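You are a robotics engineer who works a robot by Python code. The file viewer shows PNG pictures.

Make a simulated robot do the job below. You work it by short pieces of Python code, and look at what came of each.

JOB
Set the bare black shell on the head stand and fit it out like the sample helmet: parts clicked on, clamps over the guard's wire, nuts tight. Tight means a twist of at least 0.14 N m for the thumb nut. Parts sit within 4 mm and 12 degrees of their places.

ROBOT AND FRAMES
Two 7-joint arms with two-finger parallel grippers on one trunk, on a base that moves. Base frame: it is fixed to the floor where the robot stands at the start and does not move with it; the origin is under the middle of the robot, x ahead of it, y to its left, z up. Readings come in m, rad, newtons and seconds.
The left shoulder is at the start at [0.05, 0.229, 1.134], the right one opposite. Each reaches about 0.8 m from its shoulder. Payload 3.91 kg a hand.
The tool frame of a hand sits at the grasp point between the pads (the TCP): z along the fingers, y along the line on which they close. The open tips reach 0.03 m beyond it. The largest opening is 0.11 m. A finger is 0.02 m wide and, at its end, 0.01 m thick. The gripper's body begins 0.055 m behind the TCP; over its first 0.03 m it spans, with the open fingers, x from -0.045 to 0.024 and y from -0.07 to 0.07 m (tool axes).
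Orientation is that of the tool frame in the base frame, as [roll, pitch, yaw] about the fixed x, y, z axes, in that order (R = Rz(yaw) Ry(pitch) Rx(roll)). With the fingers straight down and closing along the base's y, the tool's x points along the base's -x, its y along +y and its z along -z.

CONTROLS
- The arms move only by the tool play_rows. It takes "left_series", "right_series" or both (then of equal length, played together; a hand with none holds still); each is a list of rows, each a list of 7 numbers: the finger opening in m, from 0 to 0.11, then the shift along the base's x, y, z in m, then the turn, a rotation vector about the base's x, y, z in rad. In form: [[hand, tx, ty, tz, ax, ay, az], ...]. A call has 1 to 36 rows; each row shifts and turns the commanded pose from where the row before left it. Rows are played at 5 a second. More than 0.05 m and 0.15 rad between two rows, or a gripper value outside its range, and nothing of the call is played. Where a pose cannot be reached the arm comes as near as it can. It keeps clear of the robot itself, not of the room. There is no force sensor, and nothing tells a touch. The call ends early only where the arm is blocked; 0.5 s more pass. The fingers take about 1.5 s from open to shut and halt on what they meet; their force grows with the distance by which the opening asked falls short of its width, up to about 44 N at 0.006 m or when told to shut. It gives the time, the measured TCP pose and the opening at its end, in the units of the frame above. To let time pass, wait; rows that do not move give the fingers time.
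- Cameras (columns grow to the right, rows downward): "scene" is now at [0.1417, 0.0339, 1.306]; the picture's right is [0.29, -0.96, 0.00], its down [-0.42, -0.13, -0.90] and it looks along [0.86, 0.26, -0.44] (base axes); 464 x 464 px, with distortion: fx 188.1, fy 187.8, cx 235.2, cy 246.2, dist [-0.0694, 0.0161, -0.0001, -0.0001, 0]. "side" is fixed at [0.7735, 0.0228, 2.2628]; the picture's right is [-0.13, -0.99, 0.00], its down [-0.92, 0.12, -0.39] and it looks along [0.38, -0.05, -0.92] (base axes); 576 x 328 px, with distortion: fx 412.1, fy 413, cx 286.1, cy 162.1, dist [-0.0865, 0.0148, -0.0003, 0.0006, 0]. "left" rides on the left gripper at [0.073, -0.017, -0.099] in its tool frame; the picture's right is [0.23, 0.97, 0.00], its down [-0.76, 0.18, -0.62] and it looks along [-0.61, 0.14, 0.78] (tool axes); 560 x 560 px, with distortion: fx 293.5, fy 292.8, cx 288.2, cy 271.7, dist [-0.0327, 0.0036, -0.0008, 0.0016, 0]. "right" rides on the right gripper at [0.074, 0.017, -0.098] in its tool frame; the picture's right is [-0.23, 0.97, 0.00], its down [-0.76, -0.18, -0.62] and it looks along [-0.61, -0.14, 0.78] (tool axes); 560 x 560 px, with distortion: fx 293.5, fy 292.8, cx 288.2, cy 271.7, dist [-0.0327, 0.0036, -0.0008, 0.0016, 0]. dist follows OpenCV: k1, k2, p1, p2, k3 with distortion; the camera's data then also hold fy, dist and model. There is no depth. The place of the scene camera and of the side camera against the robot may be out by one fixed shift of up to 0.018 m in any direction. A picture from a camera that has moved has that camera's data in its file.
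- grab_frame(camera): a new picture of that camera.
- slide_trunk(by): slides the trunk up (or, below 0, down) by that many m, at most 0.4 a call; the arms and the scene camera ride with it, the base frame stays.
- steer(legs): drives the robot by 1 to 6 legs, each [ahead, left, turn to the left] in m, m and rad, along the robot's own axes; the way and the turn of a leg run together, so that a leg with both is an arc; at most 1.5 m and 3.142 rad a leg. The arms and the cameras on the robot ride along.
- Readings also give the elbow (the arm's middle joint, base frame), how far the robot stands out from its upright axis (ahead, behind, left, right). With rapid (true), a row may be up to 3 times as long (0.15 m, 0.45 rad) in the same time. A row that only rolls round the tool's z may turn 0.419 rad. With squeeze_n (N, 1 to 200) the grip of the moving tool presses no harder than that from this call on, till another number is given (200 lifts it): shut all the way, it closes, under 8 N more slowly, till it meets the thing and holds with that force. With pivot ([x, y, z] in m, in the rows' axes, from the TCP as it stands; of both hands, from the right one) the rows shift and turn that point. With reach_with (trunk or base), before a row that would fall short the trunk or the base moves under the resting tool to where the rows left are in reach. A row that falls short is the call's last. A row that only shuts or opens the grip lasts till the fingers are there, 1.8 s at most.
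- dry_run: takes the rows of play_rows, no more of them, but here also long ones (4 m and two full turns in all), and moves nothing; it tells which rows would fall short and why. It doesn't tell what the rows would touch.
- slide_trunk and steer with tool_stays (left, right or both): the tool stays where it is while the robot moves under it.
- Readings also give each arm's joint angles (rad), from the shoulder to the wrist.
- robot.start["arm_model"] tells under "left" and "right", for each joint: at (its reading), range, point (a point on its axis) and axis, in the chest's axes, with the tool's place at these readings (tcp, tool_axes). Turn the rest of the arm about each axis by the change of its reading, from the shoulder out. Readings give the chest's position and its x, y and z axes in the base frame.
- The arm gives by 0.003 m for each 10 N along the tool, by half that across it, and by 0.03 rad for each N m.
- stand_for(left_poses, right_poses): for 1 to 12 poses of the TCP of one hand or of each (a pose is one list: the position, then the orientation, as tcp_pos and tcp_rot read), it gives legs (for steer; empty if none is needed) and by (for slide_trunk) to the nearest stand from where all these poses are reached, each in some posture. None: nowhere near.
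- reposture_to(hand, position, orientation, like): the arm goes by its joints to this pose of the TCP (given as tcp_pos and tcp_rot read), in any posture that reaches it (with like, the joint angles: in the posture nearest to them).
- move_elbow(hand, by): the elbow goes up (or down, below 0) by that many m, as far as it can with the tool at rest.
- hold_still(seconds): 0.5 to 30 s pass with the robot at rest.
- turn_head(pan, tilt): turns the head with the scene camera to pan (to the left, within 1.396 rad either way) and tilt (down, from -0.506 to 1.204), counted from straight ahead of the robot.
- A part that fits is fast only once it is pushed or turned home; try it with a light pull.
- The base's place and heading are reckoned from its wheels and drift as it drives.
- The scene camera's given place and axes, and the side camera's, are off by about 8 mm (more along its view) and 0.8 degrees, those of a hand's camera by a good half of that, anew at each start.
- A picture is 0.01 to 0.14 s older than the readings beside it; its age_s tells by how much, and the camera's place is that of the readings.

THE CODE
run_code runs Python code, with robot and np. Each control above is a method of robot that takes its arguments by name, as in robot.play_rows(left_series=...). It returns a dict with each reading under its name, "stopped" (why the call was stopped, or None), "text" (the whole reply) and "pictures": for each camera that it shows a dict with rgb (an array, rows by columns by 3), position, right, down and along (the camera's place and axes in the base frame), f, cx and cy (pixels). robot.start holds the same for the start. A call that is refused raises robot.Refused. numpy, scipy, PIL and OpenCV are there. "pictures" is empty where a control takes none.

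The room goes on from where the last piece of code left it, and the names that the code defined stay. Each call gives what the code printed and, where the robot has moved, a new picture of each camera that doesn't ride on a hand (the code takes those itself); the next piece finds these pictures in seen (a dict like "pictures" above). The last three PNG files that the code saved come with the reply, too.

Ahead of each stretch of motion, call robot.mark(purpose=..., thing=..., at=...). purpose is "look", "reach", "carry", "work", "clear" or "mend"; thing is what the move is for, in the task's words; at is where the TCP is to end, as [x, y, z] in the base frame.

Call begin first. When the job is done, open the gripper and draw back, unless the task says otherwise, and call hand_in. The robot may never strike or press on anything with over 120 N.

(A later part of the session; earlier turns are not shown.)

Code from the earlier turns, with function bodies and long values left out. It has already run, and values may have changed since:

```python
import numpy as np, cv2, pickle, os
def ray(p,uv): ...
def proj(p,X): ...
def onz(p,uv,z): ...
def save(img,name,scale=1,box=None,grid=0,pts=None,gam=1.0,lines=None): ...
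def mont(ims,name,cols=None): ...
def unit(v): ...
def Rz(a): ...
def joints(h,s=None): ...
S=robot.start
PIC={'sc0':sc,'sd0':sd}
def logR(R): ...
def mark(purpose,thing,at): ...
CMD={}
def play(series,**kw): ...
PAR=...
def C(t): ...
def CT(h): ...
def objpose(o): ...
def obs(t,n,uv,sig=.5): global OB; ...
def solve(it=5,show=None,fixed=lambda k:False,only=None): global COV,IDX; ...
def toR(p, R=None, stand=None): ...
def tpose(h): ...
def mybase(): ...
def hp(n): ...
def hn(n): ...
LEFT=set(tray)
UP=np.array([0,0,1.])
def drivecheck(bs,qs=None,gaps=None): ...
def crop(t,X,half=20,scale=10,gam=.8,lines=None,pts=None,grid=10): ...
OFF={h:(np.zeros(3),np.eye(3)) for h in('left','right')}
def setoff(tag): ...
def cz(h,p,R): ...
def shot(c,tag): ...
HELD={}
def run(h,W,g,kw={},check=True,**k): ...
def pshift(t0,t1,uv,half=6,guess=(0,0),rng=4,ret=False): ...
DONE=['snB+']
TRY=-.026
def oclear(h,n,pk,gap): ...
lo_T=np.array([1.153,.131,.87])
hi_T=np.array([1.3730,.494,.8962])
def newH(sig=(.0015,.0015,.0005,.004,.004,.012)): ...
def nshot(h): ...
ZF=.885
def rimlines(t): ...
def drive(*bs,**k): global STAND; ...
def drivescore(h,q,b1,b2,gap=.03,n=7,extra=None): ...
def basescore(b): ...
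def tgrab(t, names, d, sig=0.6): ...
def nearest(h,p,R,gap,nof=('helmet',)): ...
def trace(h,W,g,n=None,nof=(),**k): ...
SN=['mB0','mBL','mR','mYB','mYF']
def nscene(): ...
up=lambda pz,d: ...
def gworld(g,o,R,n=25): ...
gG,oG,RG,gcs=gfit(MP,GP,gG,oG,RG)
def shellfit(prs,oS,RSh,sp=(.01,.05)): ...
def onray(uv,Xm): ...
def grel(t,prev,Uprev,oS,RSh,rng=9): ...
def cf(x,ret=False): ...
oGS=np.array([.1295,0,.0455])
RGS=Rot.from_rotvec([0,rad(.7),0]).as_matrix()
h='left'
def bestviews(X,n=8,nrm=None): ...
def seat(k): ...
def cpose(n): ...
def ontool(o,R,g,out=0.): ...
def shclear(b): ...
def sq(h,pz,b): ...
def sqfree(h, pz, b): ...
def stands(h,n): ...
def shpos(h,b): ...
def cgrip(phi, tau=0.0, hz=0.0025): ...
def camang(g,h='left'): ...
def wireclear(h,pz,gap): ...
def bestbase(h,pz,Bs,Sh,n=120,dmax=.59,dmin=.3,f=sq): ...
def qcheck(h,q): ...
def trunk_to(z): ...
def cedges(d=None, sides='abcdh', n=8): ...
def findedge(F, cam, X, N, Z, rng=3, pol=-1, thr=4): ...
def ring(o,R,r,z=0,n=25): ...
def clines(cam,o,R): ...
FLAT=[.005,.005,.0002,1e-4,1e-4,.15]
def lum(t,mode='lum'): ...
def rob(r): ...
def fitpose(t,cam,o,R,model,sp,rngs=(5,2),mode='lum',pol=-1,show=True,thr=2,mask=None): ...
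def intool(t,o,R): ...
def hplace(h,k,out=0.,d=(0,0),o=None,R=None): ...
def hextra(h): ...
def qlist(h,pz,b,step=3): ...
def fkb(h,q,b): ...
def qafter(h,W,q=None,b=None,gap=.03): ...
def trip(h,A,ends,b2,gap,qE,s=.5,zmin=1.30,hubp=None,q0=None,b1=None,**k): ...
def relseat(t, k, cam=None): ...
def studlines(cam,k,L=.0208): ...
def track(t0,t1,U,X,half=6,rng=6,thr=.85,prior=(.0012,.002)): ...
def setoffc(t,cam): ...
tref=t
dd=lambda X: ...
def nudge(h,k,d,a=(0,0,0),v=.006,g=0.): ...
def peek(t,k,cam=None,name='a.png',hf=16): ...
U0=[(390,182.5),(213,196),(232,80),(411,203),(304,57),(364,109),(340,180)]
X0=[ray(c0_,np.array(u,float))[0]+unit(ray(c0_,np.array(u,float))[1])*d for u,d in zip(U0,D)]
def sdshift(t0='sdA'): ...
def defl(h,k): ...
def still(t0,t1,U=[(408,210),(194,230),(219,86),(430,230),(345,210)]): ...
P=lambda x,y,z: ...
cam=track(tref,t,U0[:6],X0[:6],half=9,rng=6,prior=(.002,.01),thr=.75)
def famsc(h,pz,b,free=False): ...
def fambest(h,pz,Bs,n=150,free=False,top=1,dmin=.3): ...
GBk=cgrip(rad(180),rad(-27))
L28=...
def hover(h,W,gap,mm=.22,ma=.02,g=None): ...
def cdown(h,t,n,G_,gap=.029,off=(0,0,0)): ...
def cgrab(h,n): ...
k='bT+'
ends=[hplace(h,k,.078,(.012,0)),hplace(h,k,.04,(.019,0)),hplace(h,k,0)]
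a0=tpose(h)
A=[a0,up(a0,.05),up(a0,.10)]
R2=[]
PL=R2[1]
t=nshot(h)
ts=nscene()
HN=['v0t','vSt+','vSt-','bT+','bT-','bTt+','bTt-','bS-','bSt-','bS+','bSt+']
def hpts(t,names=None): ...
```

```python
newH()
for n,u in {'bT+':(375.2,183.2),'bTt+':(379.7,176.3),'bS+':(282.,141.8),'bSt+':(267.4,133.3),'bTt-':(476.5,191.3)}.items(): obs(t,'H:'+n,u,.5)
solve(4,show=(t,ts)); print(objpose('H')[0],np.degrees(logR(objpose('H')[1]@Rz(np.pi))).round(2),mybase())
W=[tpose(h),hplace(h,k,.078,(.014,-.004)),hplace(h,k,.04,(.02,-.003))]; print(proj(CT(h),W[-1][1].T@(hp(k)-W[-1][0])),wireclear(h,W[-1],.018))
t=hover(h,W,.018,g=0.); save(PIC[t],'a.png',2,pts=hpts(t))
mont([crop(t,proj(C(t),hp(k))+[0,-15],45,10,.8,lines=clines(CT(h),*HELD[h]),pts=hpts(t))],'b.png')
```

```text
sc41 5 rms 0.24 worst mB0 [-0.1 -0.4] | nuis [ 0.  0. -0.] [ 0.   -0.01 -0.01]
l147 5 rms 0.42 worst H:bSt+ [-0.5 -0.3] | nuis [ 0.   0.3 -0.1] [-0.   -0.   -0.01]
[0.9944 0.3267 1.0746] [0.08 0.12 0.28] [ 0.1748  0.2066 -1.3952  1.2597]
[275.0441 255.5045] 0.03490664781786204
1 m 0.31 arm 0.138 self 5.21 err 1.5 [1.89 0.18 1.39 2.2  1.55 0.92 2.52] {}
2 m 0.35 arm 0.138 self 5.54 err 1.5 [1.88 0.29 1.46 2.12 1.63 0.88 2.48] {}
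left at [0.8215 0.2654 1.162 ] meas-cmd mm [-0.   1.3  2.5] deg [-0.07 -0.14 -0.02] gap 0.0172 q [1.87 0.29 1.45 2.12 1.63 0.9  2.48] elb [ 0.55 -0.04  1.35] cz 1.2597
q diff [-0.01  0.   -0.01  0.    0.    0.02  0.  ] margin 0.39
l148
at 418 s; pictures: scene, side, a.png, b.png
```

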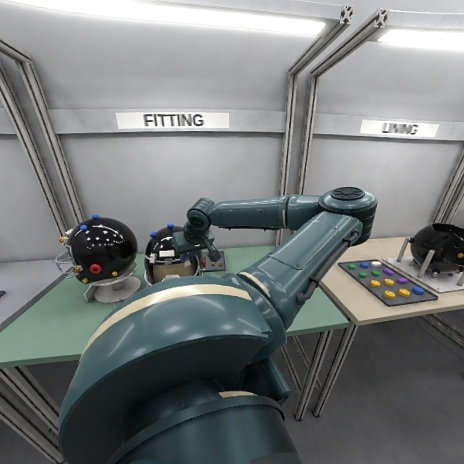

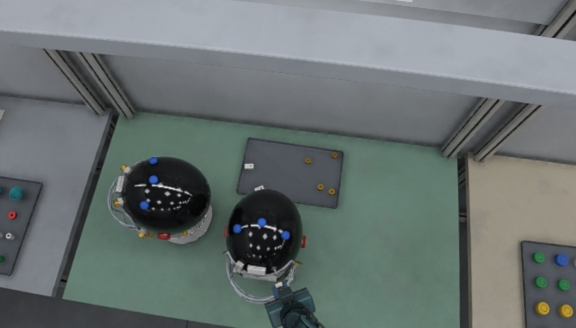

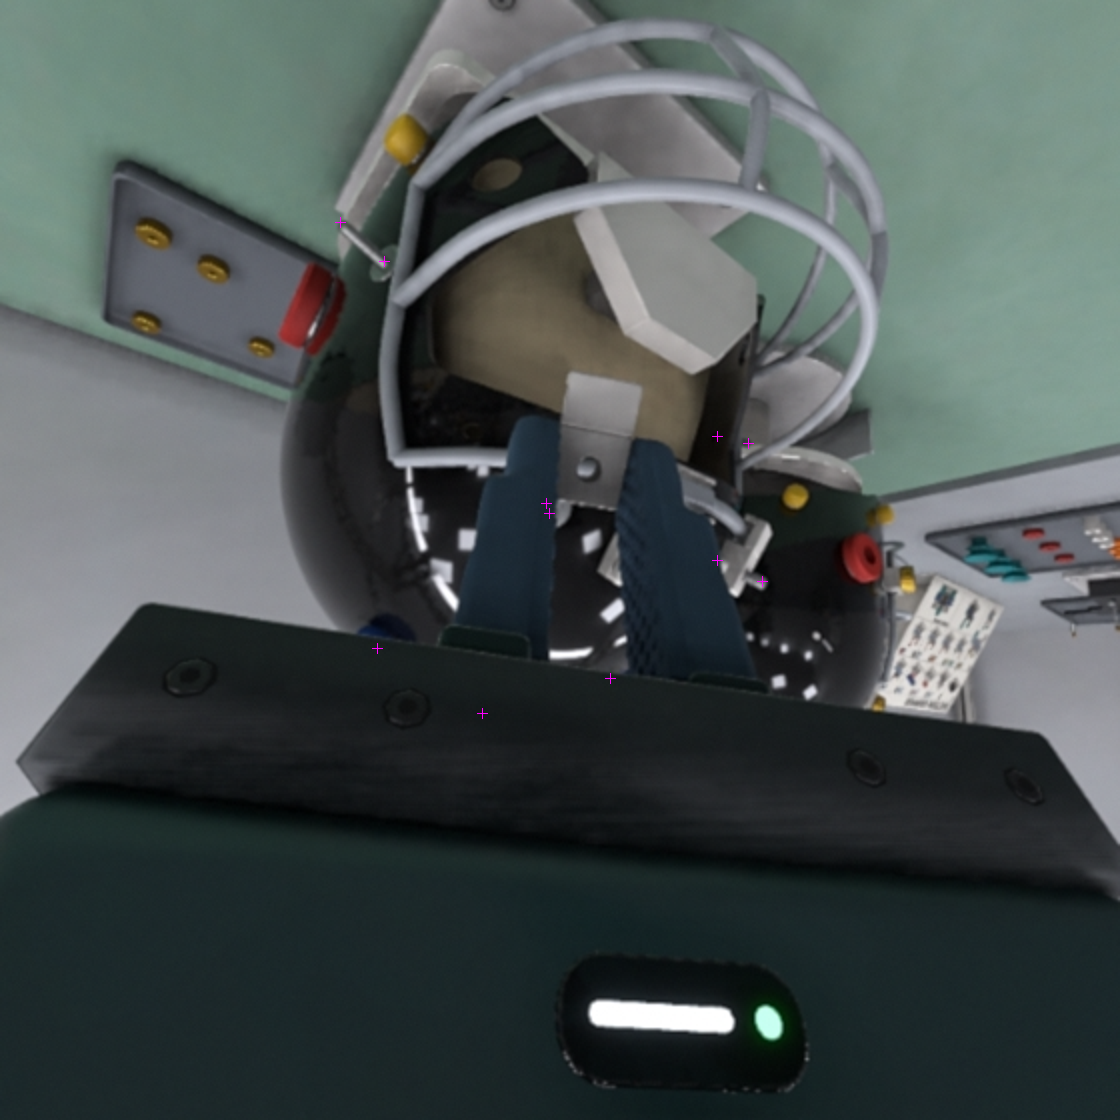

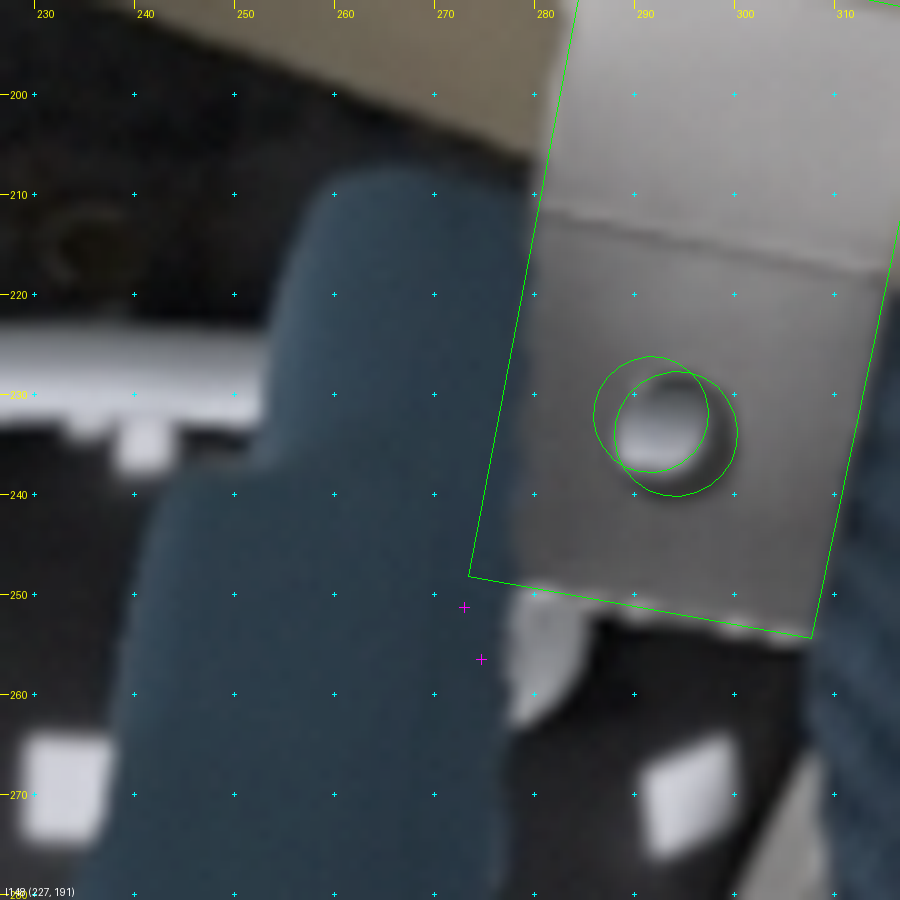

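```python
L28+='''
def disc(r,z=0.,n=48,out=1): a=np.arange(n)*2*np.pi/n; c=np.c_[np.cos(a),np.sin(a),0*a]; return c*r+[0,0,z],c*out
'''
exec(L28); open('lib28.py','w').write(L28)
for rr in(.0075,.0078,.0081): o_,R_,U=fitpose('l124',C('l124'),*seat('bT-'),disc(rr),[.002,.002,1e-5,1e-4,1e-4,1e-4],rngs=(3,1.5))
o_,R_,U=fitpose(t,C(t),*seat(k),disc(.0078,n=96),[.001,.001,1e-5,1e-4,1e-4,1e-4],rngs=(3,1.5),mask=lambda U:(U[:,0]>279.5)&(U[:,1]>252.5)); print(proj(C(t),o_))
mont([crop(t,(hp(n)+hp(n[:2]+'t'+n[2]))/2,24,10,.7,pts=hpts(t)) for n in('bS+','bT-')]+[crop(t,hp(k),24,10,.8,pts=U,lines=[proj(C(t),ring(o_,R_,.0078))])],'b.png')
```

```text
l124 n 48/48 res 0.31 d mm [-0.32  0.26  0.  ] deg [0. 0. 0.] sd [0.05 0.05 0.01 0.01 0.01 0.01]
l124 n 48/48 res 0.13 d mm [-0.31  0.28 -0.  ] deg [-0. -0. -0.] sd [0.04 0.04 0.01 0.01 0.01 0.01]
l124 n 48/48 res 0.41 d mm [-0.29  0.29 -0.  ] deg [-0. -0. -0.] sd [0.06 0.06 0.01 0.01 0.01 0.01]
l148 n 16/96 res 0.05 d mm [-0.87 -0.31  0.  ] deg [-0.  0. -0.] sd [0.14 0.06 0.01 0.01 0.01 0.01]
[273.2067 252.6568]
at 418 s; pictures: b.png
```

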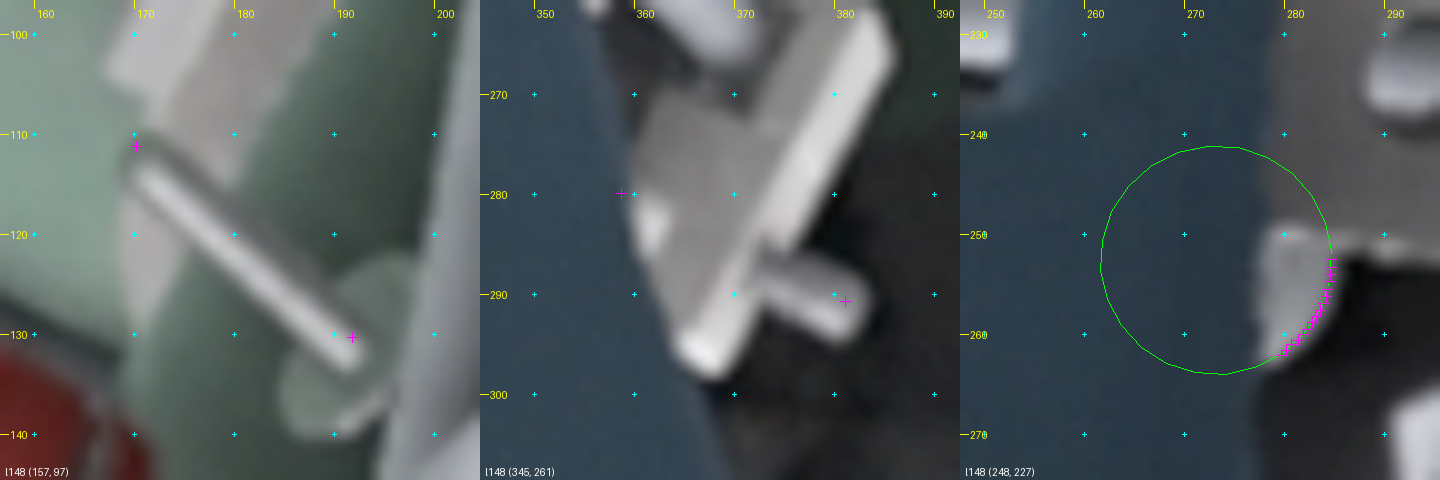

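```python
for n,u,s in [('bT+',(273.2,252.6),.25),('bS+',(191.7,131.3),.5),('bSt+',(170.4,112.2),.5),('bTt-',(381.8,291.5),.5)]: obs(t,'H:'+n,u,s)
solve(4,show=('l147',t)); tH,RH=objpose('H'); Gw=gworld(gG,tH+RH@oGS,RH@RGS)
L28+='''
def feats(t,pairs):
    c=C(t); U=[u for u,X in pairs]; return U,[ray(c,np.array(u,float))[0]+unit(ray(c,np.array(u,float))[1])*np.linalg.norm(X-c['position']) for u,X in pairs]
def sdshift(t0='sdA'):
    shot('side','_s'); p=C(t0); print('shell in side view mm',[((onz(p,proj(p,hp(n))+pshift(t0,'_s',proj(p,hp(n)),5),hp(n)[2])-hp(n))[:2]*1e3).round(1).tolist() for n in('v0t','vSt+','vSt-')])
def look(k,**kw):
    global t,cam
    t=nshot(h); relseat(t,k); cam=track(tref,t,U0,X0,**{**dict(half=8,rng=5,prior=(.0015,.004),thr=.8),**kw}); d=relseat(t,k,cam)[0]*1e3; peek(t,k,cam); return d
'''
exec(L28); open('lib28.py','w').write(L28)
tref=t; U0,X0=feats(t,[((191,131),hp('bS+')),((200,228),Gw['side+'][0]),((201,149),Gw['side+'][24]),((379,291),hp('bTt-')),((202,70),hp('snFt+')),((210,93),Gw['side+'][-1]),((158,153),hp('ear+')+hn('ear+')*.008),((379,97),Gw['vert+'][0])])
print(np.round([np.linalg.norm(x-C(t)['position']) for x in X0],3),[proj(C(t),x).round() for x in(Gw['side+'][0],Gw['side+'][24],Gw['side+'][-1],Gw['vert+'][0],Gw['vert-'][0])])
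relseat(t,k); setoff(t); shot('side','sdA')
run(h,[tpose(h),cz(h,*hplace(h,k,.032,(.003,0))),cz(h,*hplace(h,k,.0245))],0.,v=.012,blend=.004)
d=look(k)
```

```text
l147 5 rms 0.44 worst H:bSt+ [-0.5 -0.3] | nuis [ 0.1  0.5 -0.2] [-0.01  0.01 -0.02]
l148 4 rms 0.17 worst H:bTt- [-0.2  0.1] | nuis [-0.1 -0.5  0.2] [ 0.02 -0.02  0.02]
[0.26  0.208 0.267 0.254 0.299 0.267 0.309 0.2  ] [array([199., 227.]), array([208.,  91.]), array([208.,  91.]), array([373.,  96.]), array([437., 158.])]
l148 part in seat mm [18.24 -4.62 39.85] deg [0.1 0.1 0. ]
offset cmd-true mm [ 0.  -1.8 -1.9] deg [ 0.06  0.07 -0.03]
left at [0.8431 0.2729 1.1714] meas-cmd mm [-0.2  2.7  3.1] deg [-0.05 -0.23  0.19] gap 0.0172 q [1.88 0.35 1.43 2.04 1.6  0.91 2.52] elb [ 0.57 -0.03  1.35] cz 1.2597
l149 part in seat mm [-1.17 -0.74 24.97] deg [-0.1  0.1  0.1]
[0.6 0.8] 0.92 [-0.5  0.5] 0.91 [ 1.  -3.8] 0.99 [-0.4  0.5] 0.97 [-0.2  0.3] 0.99 [-0.   0.3] 0.99 [ 0.7 -0.2] 0.97 [-5.   0.3] 0.93 
cam corr [-1.1  0.3 -0.6] [-0.05 -0.24 -0.13] res 0.55
l149 part in seat mm [-0.71 -1.01 25.36] deg [0.1 0.3 0.2]
at 419 s; pictures: scene, side, a.png
```

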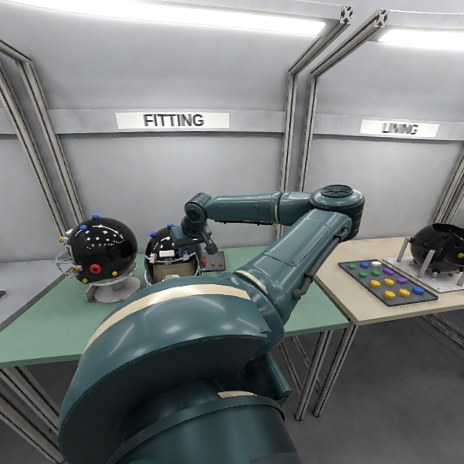

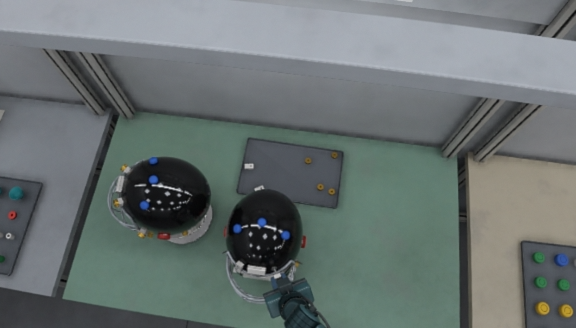

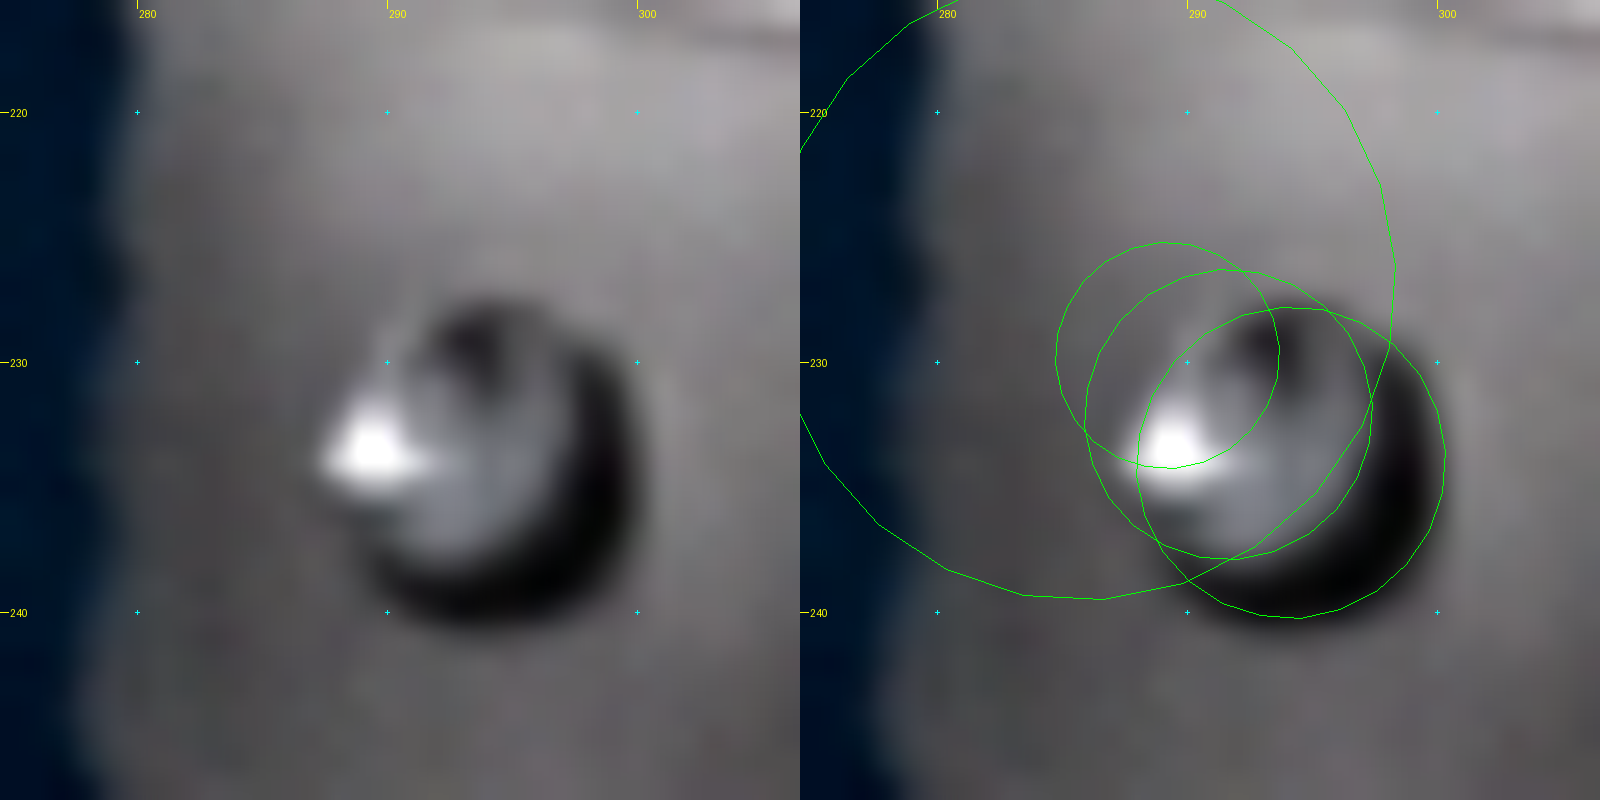

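```python
U0=[U0[i] for i in(0,1,3,4,5,6)]; X0=[X0[i] for i in(0,1,3,4,5,6)]
mark('work','clamp',toR(hplace(h,k,0)[0]))
o,G=seat(k); p0=tpose(h)
run(h,[p0,P(.5,.6,-1),P(.5,.6,-10)],0.,v=.003,blend=.0003)
d=look(k); sdshift()
```

```text
left at [0.8517 0.2764 1.164 ] meas-cmd mm [0.6 2.4 0.8] deg [-0.1  -0.25  0.1 ] gap 0.0172 q [1.88 0.38 1.44 2.01 1.61 0.9  2.52] elb [ 0.58 -0.02  1.35] cz 1.2597
l150 part in seat mm [ 0.75  0.35 13.82] deg [-0.   0.1  0.1]
[0.8 0.6] 0.92 [-0.6 -0.6] 0.90 [-1.3 -1.4] 0.95 [-0.6 -0.2] 0.98 [-0.5  0.2] 0.99 [ 0.6 -0.2] 0.98 
cam corr [-2.   0.2  0.5] [ 0.1  -0.2  -0.21] res 0.24
l150 part in seat mm [ 0.51 -0.3  15.47] deg [0.2 0.4 0.1]
shell in side view mm [[0.0, 0.0], [0.0, -0.0], [0.1, 0.0]]
at 420 s; pictures: scene, side, a.png
```

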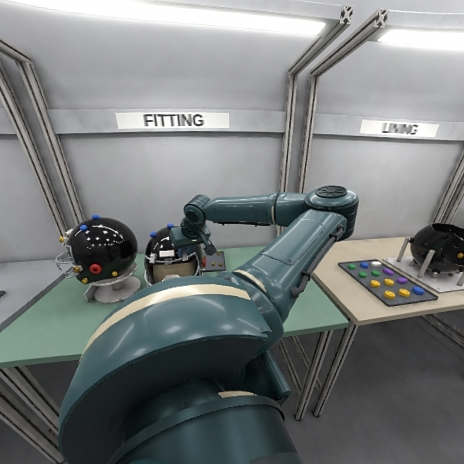

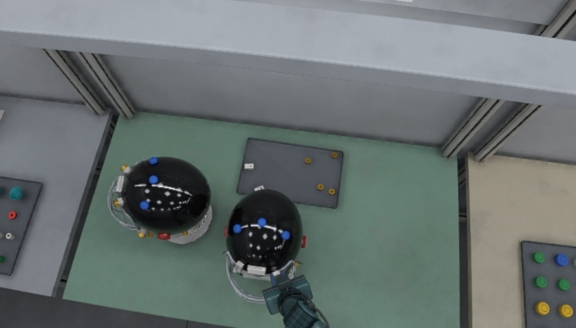

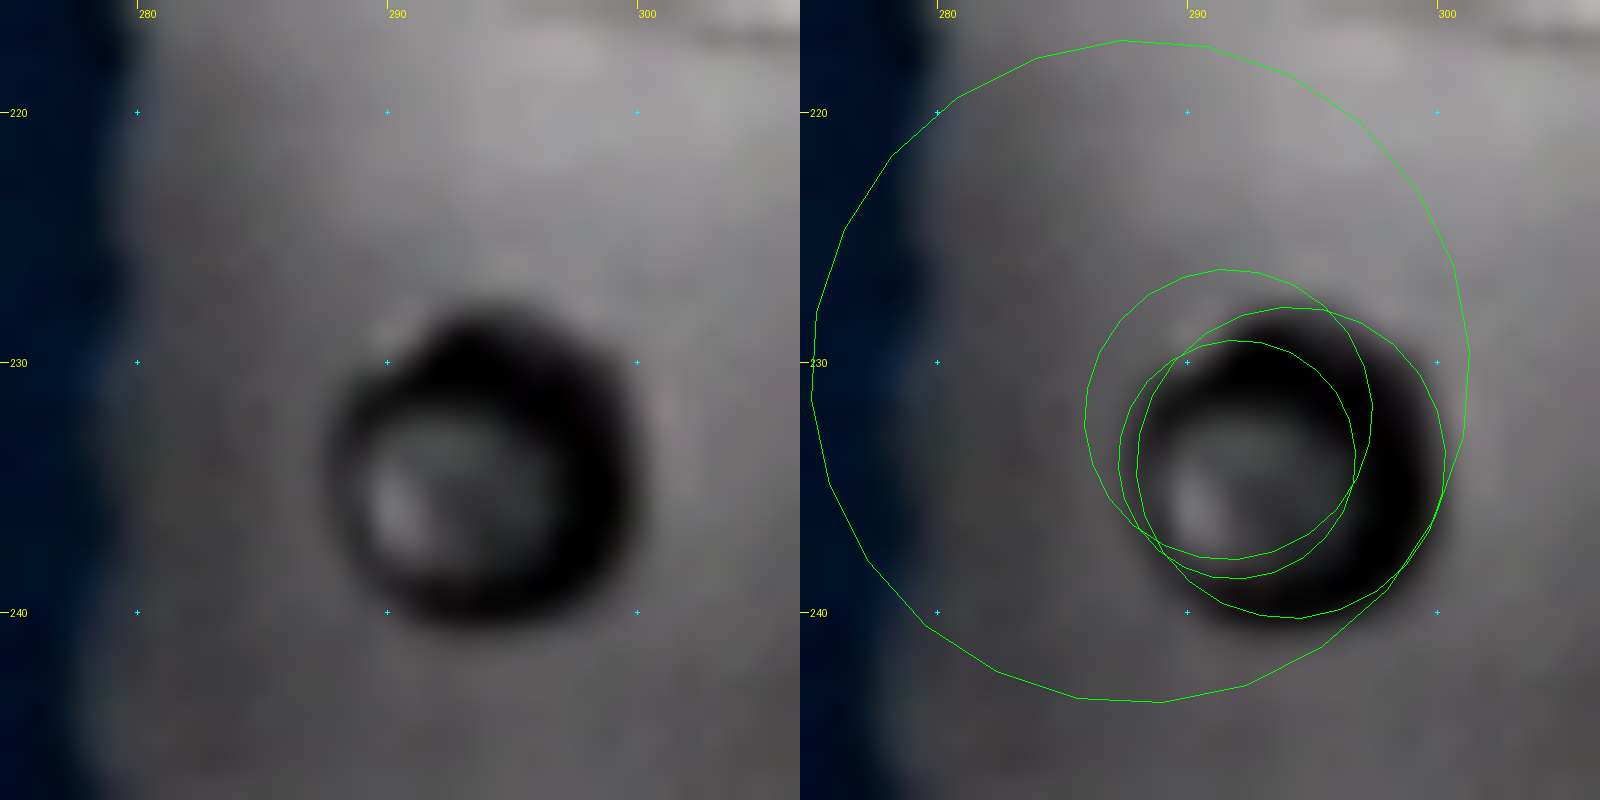

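```python
run(h,[tpose(h),P(.1,.6,-27)],0.,v=.005)
defl(h,k); d=look(k,rng=8,prior=(.004,.02)); sdshift(); save(PIC[t],'b.png',4,box=(170,130,450,340))
```

```text
left at [0.8628 0.2836 1.1584] meas-cmd mm [-1.4  1.9  2.7] deg [-0.08 -0.17  0.02] gap 0.0172 q [1.87 0.42 1.46 1.96 1.62 0.89 2.52] elb [ 0.59 -0.02  1.34] cz 1.2581
measured - commanded in seat frame mm [-2.1 -2.5  1.5]
l151 part in seat mm [-0.03 -0.81 -0.64] deg [-0.   0.   0.1]
[2.1 1.3] 0.84 [1.2 0.8] 0.90 [-1.7 -0.4] 0.88 [1.3 1.3] 0.98 [0.9 1.8] 0.98 [2.  0.7] 0.95 
cam corr [-3.1 -1.1 -0.4] [ 0.12 -0.53 -0.22] res 0.13
l151 part in seat mm [ 0.46 -0.74  2.01] deg [0.2 0.5 0.2]
shell in side view mm [[0.1, -0.1], [0.1, -0.1], [0.1, -0.0]]
at 421 s; pictures: scene, side, a.png, b.png
```

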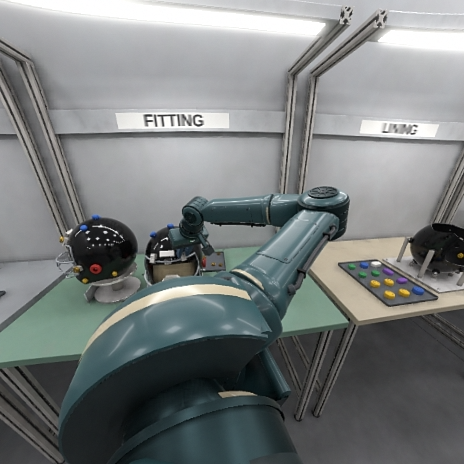

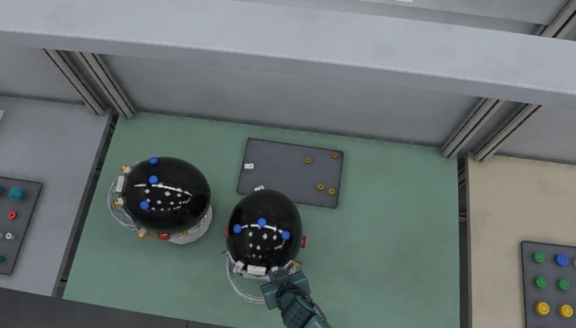

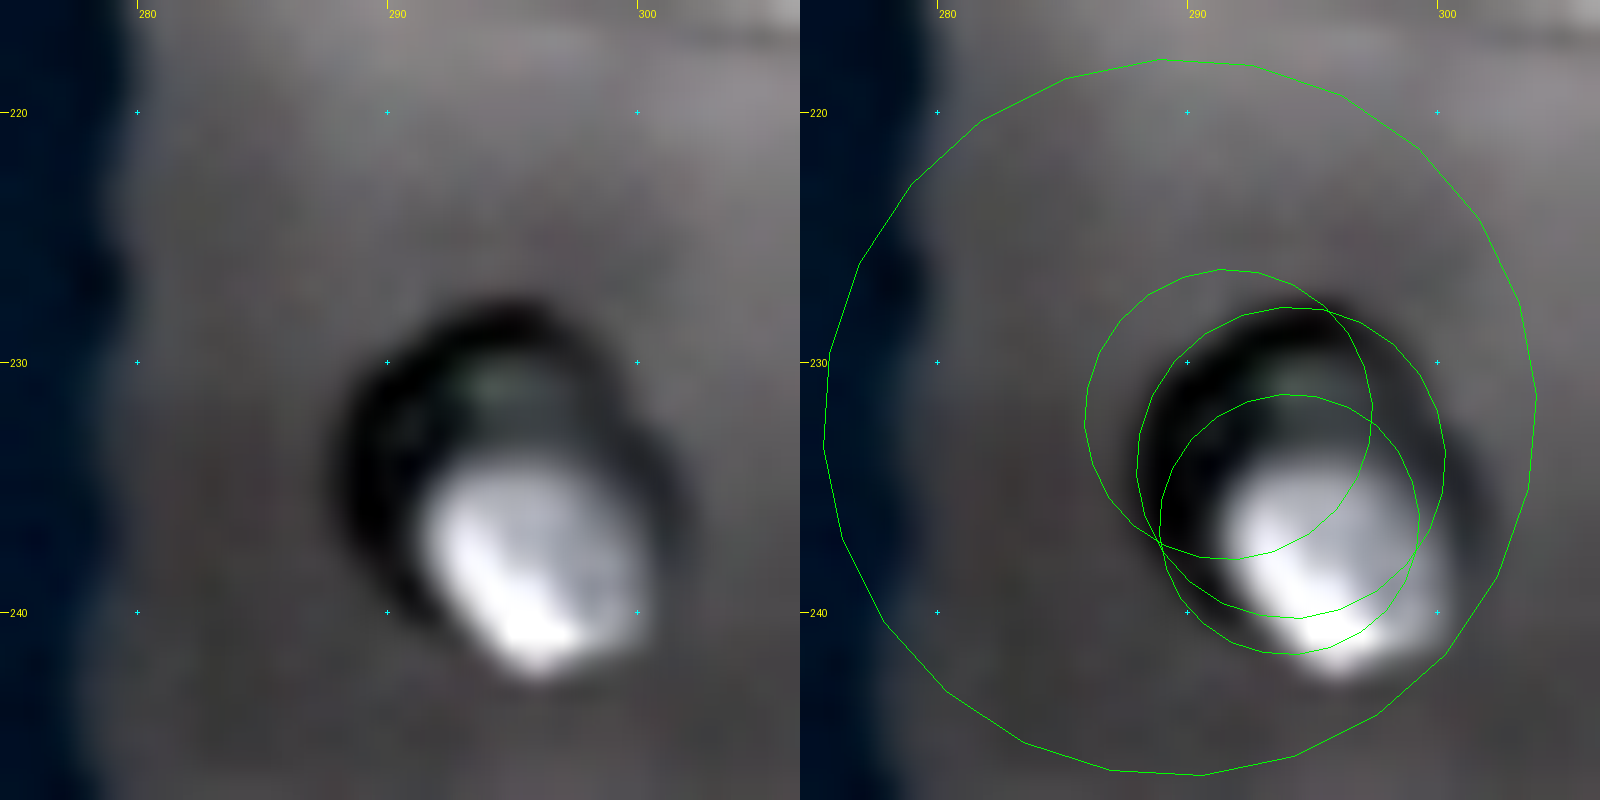

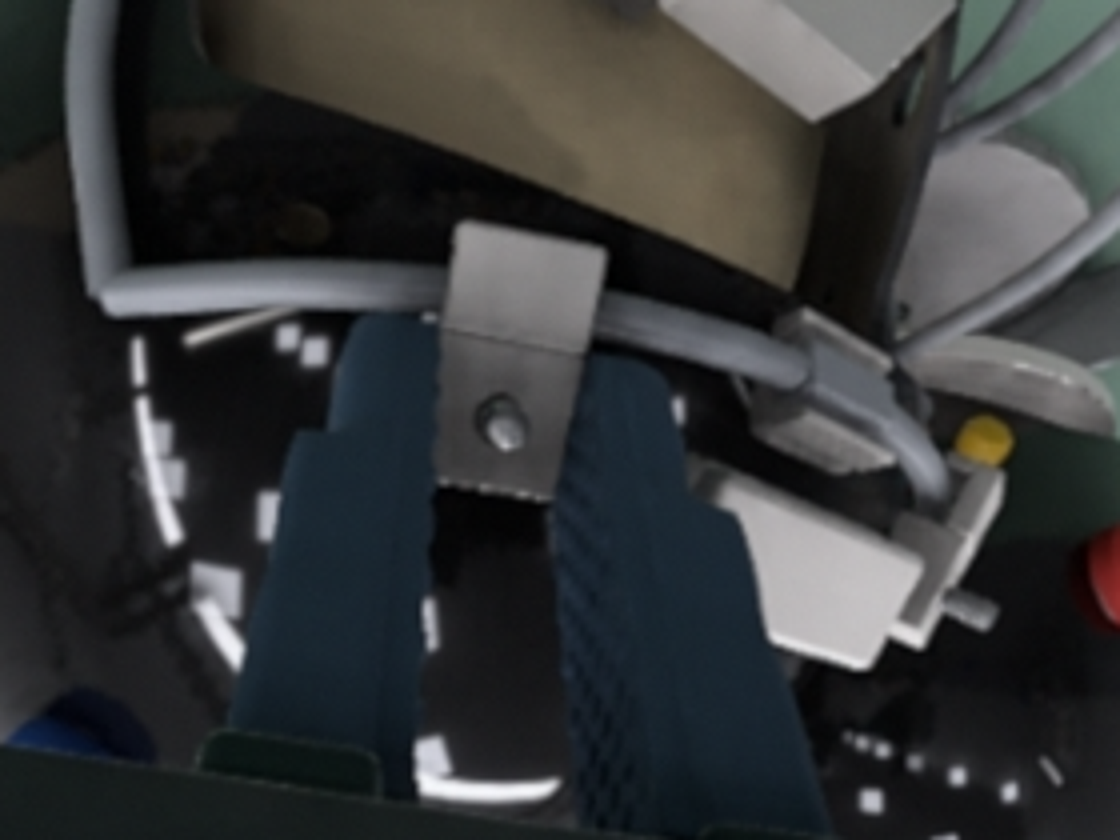

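```python
t3=t
run(h,[tpose(h),P(.1,.6,-30)],0.,v=.005)
defl(h,k); t=nshot(h); sdshift(); still(t3,t,[(195,204),(380,228),(395,283),(412,282)])
```

```text
left at [0.8643 0.2829 1.1583] meas-cmd mm [-2.2 -0.2  4. ] deg [-0.13 -0.39 -0.19] gap 0.0172 q [1.87 0.43 1.46 1.96 1.63 0.89 2.52] elb [ 0.59 -0.01  1.34] cz 1.2594
measured - commanded in seat frame mm [-2.5 -1.1  3.6]
shell in side view mm [[1.5, -0.6], [1.5, -0.4], [1.8, -0.1]]
features vs seated px [[-0.8, -0.2], [-0.8, -0.8], [-0.3, -0.2], [-0.1, -0.4]]
at 422 s; pictures: scene, side
```

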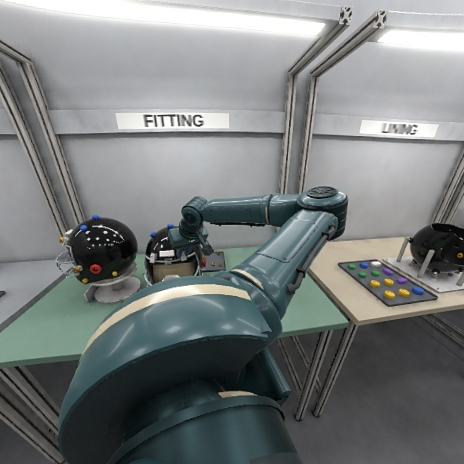

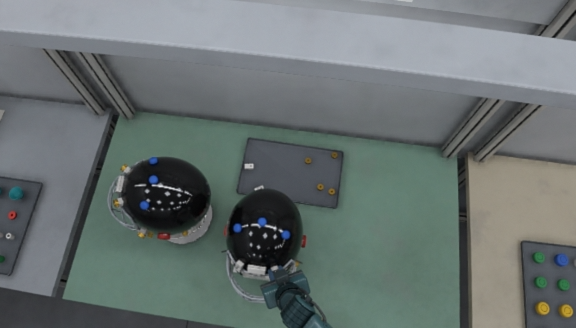

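```python
mark('clear','clamp',toR(P(0,0,15)[0]))
d=toR(P(.1,.6,-28)[0])-CMD[h][0]
play({h:[[0.,*d,0,0,0],[.0225,0,0,0,0,0,0]]})
run(h,[tpose(h),P(.1,.6,-8),P(-6,0,15)],.0225,v=.012)
t=nshot(h); print(t); save(PIC[t],'a.png',4,box=(170,130,450,340)); DONE.append('cT+')
```

```text
left at [0.8357 0.2662 1.1824] meas-cmd mm [1.2 1.6 1.9] deg [ 0.04  0.21 -0.01] gap 0.022 q [1.88 0.31 1.39 2.05 1.55 0.94 2.54] elb [ 0.56 -0.03  1.35] cz 1.2597
l153
at 424 s; pictures: scene, side, a.png
```

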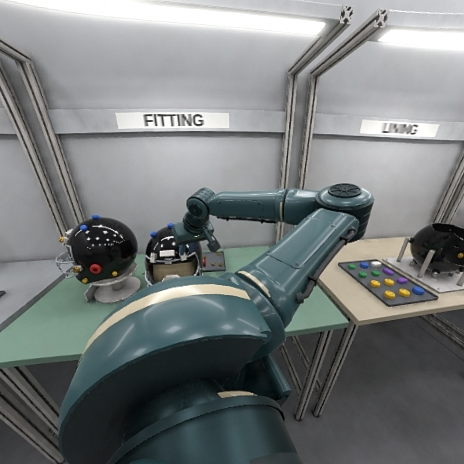

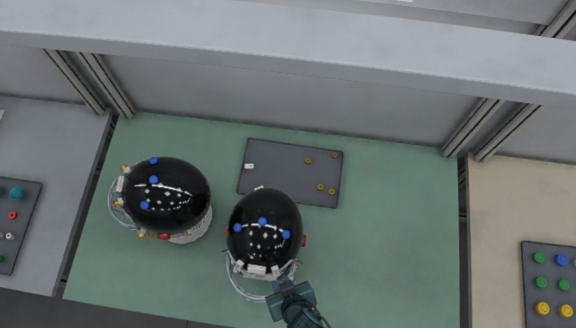

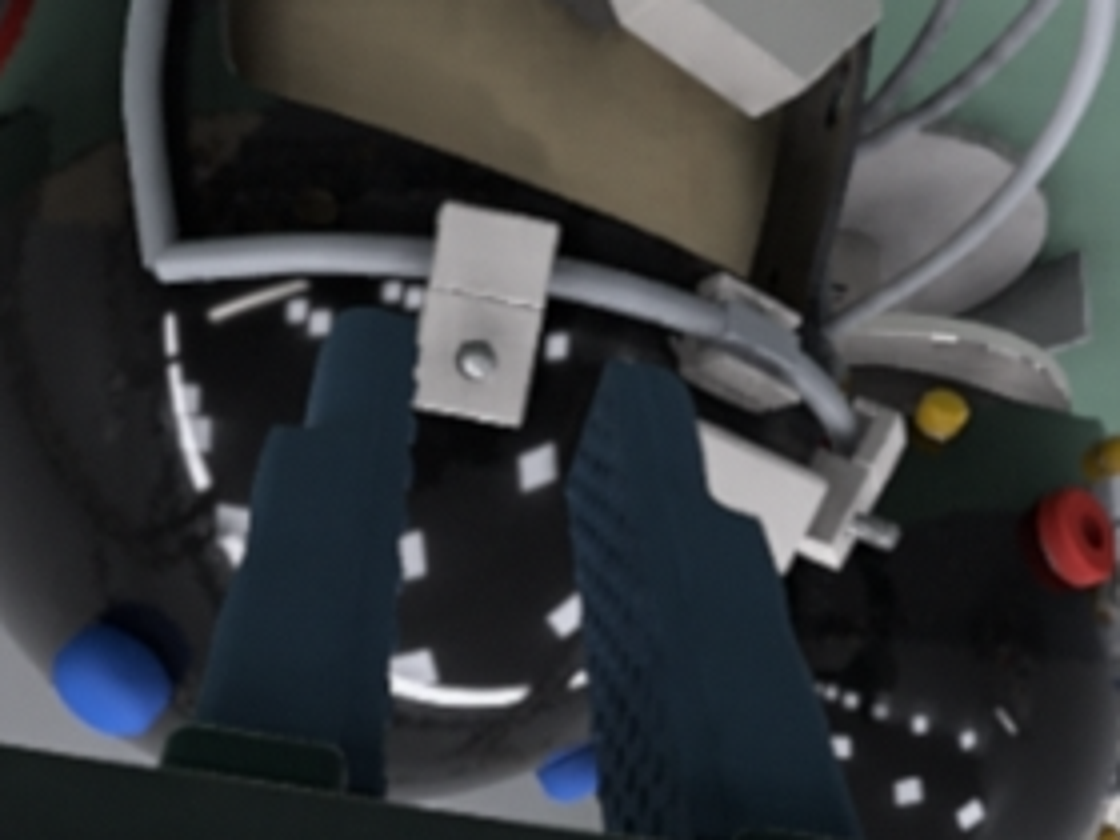

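```python
print(TRY,lo_T,hi_T); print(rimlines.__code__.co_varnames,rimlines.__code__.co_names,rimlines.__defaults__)
ims=[]
for tt in('l143','l119','r31'):
    o,R,U=fitpose(tt,C(tt),*cpose('C3'),cedges(sides='abcd'),FLAT); pk=ontool(o,R,GBk); L=clines(C(tt),o,R)
    for s in(1,-1): L.append(proj(C(tt),pk[0]+np.array([[-.01,.014*s,.03],[.01,.014*s,.03],[.01,.0245*s,.03],[-.01,.0245*s,.03],[-.01,.014*s,.03]])@pk[1].T))
    for off in(0,.004):
        L.append(proj(C(tt),np.array([[lo_T[0]+off,y,ZF+.011] for y in np.linspace(lo_T[1],hi_T[1],30)])@Rz(TRY).T)) if False else None
    d=np.linalg.norm(C(tt)['position']-o); hf=int(.045*293/d); ims.append(crop(tt,o,hf,560/(2*hf),.7,lines=L,grid=0))
mont(ims,'a.png')
for gap in(.028,.025):
    for dy in(0,-.002,.002):
        o,R=cpose('C3'); print(gap,dy,'%.1f'%(1e3*oclear(h,'C3',ontool(o+R[:,1]*dy,R,GBk),gap)),R[:,1].round(2))
```

```text
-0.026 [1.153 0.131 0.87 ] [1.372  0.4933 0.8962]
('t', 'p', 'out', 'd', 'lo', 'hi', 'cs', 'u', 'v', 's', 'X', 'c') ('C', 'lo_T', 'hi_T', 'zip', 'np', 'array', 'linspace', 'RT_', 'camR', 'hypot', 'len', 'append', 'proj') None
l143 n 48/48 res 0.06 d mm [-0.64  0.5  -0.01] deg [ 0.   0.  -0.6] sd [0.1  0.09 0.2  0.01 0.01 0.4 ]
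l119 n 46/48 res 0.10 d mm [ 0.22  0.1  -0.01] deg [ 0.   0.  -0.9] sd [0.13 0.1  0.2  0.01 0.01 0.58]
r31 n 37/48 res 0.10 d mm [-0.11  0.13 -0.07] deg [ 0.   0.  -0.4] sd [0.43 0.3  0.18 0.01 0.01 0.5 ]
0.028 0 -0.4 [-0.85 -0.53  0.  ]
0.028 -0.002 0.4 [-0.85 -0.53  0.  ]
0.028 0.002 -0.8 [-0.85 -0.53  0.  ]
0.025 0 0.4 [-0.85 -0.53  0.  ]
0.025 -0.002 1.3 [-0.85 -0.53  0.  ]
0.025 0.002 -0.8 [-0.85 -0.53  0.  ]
at 424 s; pictures: a.png
```

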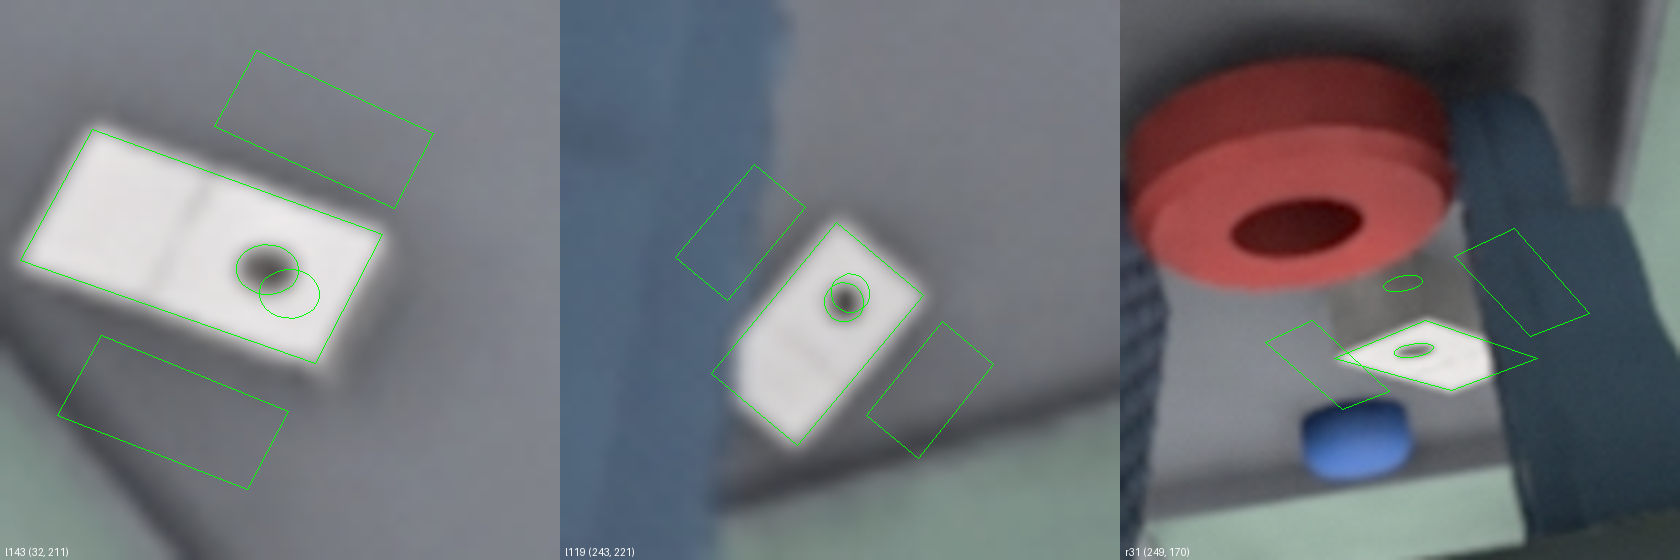

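```python
OFF[h]=(np.zeros(3),np.eye(3)); o,R=cpose('C3'); G3=(GBk[0]+np.array([-.0015,0,0]),GBk[1])
pk=ontool(o,R,G3); print(oclear(h,'C3',ontool(o-R[:,1]*.0015,R,G3),.025))
def back(pz,d,z=0.): return pz[0]-pz[1][:,2]*d+UP*z,pz[1]
ends=[back(pk,.07,.07),back(pk,.015,.035),pk]; A=[tpose(h)]
print([nearest(h,*e,.026,('table',)) for e in ends])
R1=[trip(h,A,ends,(.515,v0,-1.5,mybase()[3]),.028,[1.9,1.2,1.82,1.21,.73,.99,1.52],s,hubp=(.86,.2,1.27),it=45,seed=sd,tmax=30,sgs=.8,el=1.8,wd=.1,arm=1.3) for sd,(s,v0) in enumerate([(.5,.2),(.7,.12)])]
```

```text
0.0017099833132515618
[{}, {'helmet': (31.9, [24, -61, -55])}, {'helmet': (34.5, [81, -17, -108])}]
cem 45 its best 0.871
m 2.65 arm 5.52 self 5.85 body 7.42 fing 4.84 err 1.49 el 3.34 rows 5 q [2.08 0.4  1.23 1.59 1.06 1.4  2.39]
m 2.22 arm 1.30 self 6.30 body 1.77 fing 2.33 err 1.49 el 1.80 rows 10 q [2.1  1.48 1.9  0.97 0.37 0.96 1.81]
[1. 1. 1. 1. 1.] b2 [ 0.501  0.21  -1.564  1.26 ] drive 0.37 hub [0.861 0.205 1.259] -> [1.177 0.093 1.259]
cem 45 its best 0.871
m 2.92 arm 5.52 self 5.88 body 8.32 fing 5.30 err 1.49 el 3.48 rows 6 q [2.11 0.42 1.2  1.64 1.02 1.41 2.22]
m 1.95 arm 1.30 self 6.39 body 1.77 fing 2.14 err 1.49 el 1.80 rows 10 q [2.04 1.46 1.98 0.97 0.35 0.96 1.82]
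[1. 1. 1. 1. 1.] b2 [ 0.5    0.203 -1.538  1.26 ] drive 0.36 hub [0.842 0.231 1.258] -> [1.163 0.133 1.258]
at 424 s; pictures: none, as the robot has not moved
```

```python
PL=R1[1]; HELD[h]=(-G3[1].T@G3[0],G3[1].T); k='bS+'
e2=[hplace(h,k,.075,(.012,0)),hplace(h,k,.04,(.02,0)),hplace(h,k,0)]; A2=[pk,back(pk,.015,.035),back(pk,.06,.07)]
for b in[(.34,-.15,-1.45,1.258),(.3,.05,-1.5,1.258),(.4,.2,-1.55,1.258),(.4,.3,-1.55,1.258)]: qlist(h,e2[-1],b,3)
```

```text
(0.34, -0.15, -1.45, 1.258) d 0.47
   0 3 0.46 [ 0.18  1.78 -2.11  1.5   1.54 -1.21  1.31] [ 0.88 -0.12  1.3 ]
   0 6 0.46 [ 1.93  1.36  2.11  1.5   1.84 -0.94  1.28] [ 0.88 -0.18  1.27]
   0 18 0.31 [ 0.4   0.59  2.26  1.5  -2.16 -0.74 -0.13] [ 0.77 -0.23  1.02]
   0 21 0.48 [ 0.15  0.44  2.09  1.5  -1.78 -0.99 -0.27] [ 0.72 -0.19  0.99]
   0 24 0.52 [-0.11  0.33  1.89  1.5  -1.49 -1.26 -0.29] [ 0.69 -0.12  0.97]
   0 27 0.48 [-0.38  0.28  1.68  1.5  -1.21 -1.53 -0.23] [ 0.66 -0.05  0.99]
   1 3 0.46 [ 0.18  1.78 -2.11  1.5  -1.6   1.21 -1.83] [ 0.88 -0.12  1.3 ]
   1 6 0.46 [ 1.93  1.36  2.11  1.5  -1.3   0.94 -1.86] [ 0.88 -0.18  1.27]
(0.3, 0.05, -1.5, 1.258) d 0.48
   0 0 0.38 [-0.42  1.84 -1.14  1.48  1.7  -1.63  1.24] [0.84 0.   1.31]
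   0 18 0.64 [ 0.59  0.4   1.84  1.48 -2.23 -1.21 -0.09] [ 0.68 -0.12  1.02]
   0 21 0.56 [ 0.32  0.36  1.65  1.48 -1.91 -1.44 -0.22] [ 0.66 -0.06  0.99]
   1 0 0.38 [-0.42  1.84 -1.14  1.48 -1.44  1.63 -1.9 ] [0.84 0.   1.31]
(0.4, 0.2, -1.55, 1.258) d 0.42
   0 15 0.35 [ 0.94  0.05  1.83  1.75 -2.51 -1.32  0.08] [ 0.67 -0.09  1.07]
   0 18 0.41 [ 0.65  0.01  1.58  1.75 -2.23 -1.53 -0.14] [ 0.66 -0.03  1.01]
   1 9 0.30 [ 1.47  0.33  2.26  1.75 -0.09  1.15 -2.44] [ 0.75 -0.13  1.22]
(0.4, 0.3, -1.55, 1.258) d 0.47
   0 15 0.33 [ 0.96  0.01  1.67  1.53 -2.53 -1.63  0.1 ] [0.66 0.   1.08]
   1 9 0.36 [ 1.45  0.2   2.2   1.53  0.02  1.46 -2.52] [ 0.71 -0.04  1.21]
at 424 s; pictures: none, as the robot has not moved
```

```python
R2=[]
for sd,(b2,qE,s) in enumerate([((.32,-.18,-1.45,1.258),[1.93,1.3,2.0,1.5,1.84,-.94,1.28],.3),((.32,-.18,-1.45,1.12),[1.93,1.2,1.7,1.6,1.9,-.9,1.3],.3),((.3,-.1,-1.45,1.1),[1.0,.7,1.8,1.6,2.4,-.9,.8],.3)]):
    R2.append(trip(h,A2,e2,b2,.018,qE,s,hubp=(1.17,.2,1.2),q0=PL['qe'],b1=PL['b2'],extra=hextra(h),it=40,seed=sd,tmax=30,fing=.5,arm=1.2))
```

```text
cem 40 its best 0.829
m 2.70 arm 1.91 self 7.16 body 1.81 fing 2.11 err 1.49 el 1.92 rows 6 q [1.96 0.64 1.47 1.7  0.88 0.91 1.65]
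m 1.31 arm 4.48 self 7.14 body 4.44 fing 0.55 err 1.10 el 3.98 rows 12 q [ 2.3   1.22  2.01  1.84  1.83 -1.17  1.48]
[1. 1. 1. 1. 1.] b2 [ 0.395 -0.008 -1.55   1.258] drive 0.24 hub [1.181 0.251 1.148] -> [1.077 0.031 1.146]
cem 40 its best 0.829
m 2.62 arm 1.91 self 7.22 body 1.80 fing 2.31 err 1.49 el 1.92 rows 7 q [1.98 0.65 1.48 1.73 0.92 0.77 1.58]
m 1.30 arm 4.48 self 6.76 body 2.71 fing 0.51 err 1.16 el 4.13 rows 12 q [ 2.08  0.77  1.79  1.97  2.22 -0.86  0.97]
[1. 1. 1. 1. 1.] b2 [ 0.365  0.018 -1.542  1.12 ] drive 0.23 hub [1.194 0.268 1.148] -> [1.059 0.08  1.008]
cem 40 its best 0.834
m 1.52 arm 1.91 self 5.91 body 1.40 fing 1.97 err 1.49 el 1.92 rows 9 q [2.16 0.4  1.41 2.06 1.14 0.45 1.22]
m 1.31 arm 4.49 self 5.66 body 3.54 fing 0.74 err 1.04 el 4.48 rows 12 q [ 2.06  0.53  1.86  2.04  2.39 -0.97  0.84]
[1. 1. 1. 1. 1.] b2 [ 0.381  0.092 -1.542  1.1  ] drive 0.16 hub [1.159 0.252 1.199] -> [1.04  0.137 1.04 ]
at 424 s; pictures: none, as the robot has not moved
```

```python
trace(h,PL['W1'],.028)
mark('reach','clamp',toR(pk[0]))
run(h,PL['W1'],.028); qcheck(h,PL['q']); drivecheck([PL['b2']]); print(shclear(PL['b2']))
L28+='''
def safe_drive(b):
    b1=mybase(); oh='right' if h=='left' else 'left'; b=np.r_[b[:3],b1[3]]
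    s=min(drivescore(x,joints(x)[None],b1[None],b[None],.03,15)[0] for x in(h,oh))*.04; print('drive clearance %.3f'%s)
    assert s>.03 and basescore(b[None])[0]>.6 and shclear(b)[0]>.02
    drive(b); t=nshot(h); print(t); return t
'''
exec(L28); open('lib28.py','w').write(L28)
t=safe_drive(PL['b2']); save(PIC[t],'b.png',2,pts=[proj(C(t),PAR['p',n]) for n in sorted(LEFT)]+hpts(t))
```

```text
0 [0.841 0.247 1.186] {'helmet': (27.0, [-10, 12, 30])}
1 [0.84  0.243 1.196] {'helmet': (33.4, [-10, 12, 30])}
2 [0.838 0.24  1.205] {}
3 [0.837 0.236 1.215] {}
4 [0.837 0.234 1.228] {}
5 [0.839 0.232 1.242] {}
6 [0.841 0.231 1.253] {}
7 [0.842 0.231 1.258] {}
left at [0.8357 0.2479 1.2595] meas-cmd mm [1.8 1.3 2. ] deg [-0.03  0.02 -0.08] gap 0.0281 q [2.11 0.42 1.2  1.64 1.01 1.4  2.22] elb [0.58 0.01 1.41] cz 1.2599
q diff [ 0.01 -0.   -0.    0.   -0.01 -0.    0.  ] margin 0.60
wheel-leg 0.350  edge 0.043 | left hand 0.053 helmet arm 0.138 end [1.16 0.13 1.26] | right hand 0.155 sample arm 0.138 end [ 0.41 -0.31  1.32]
[0.08]
drive clearance 0.057
legs [[ 0.037  0.323 -0.138]] base [ 0.5061  0.2073 -1.537   1.2597] stand 20 t 429.8
l154
at 430 s; pictures: scene, side, b.png
```

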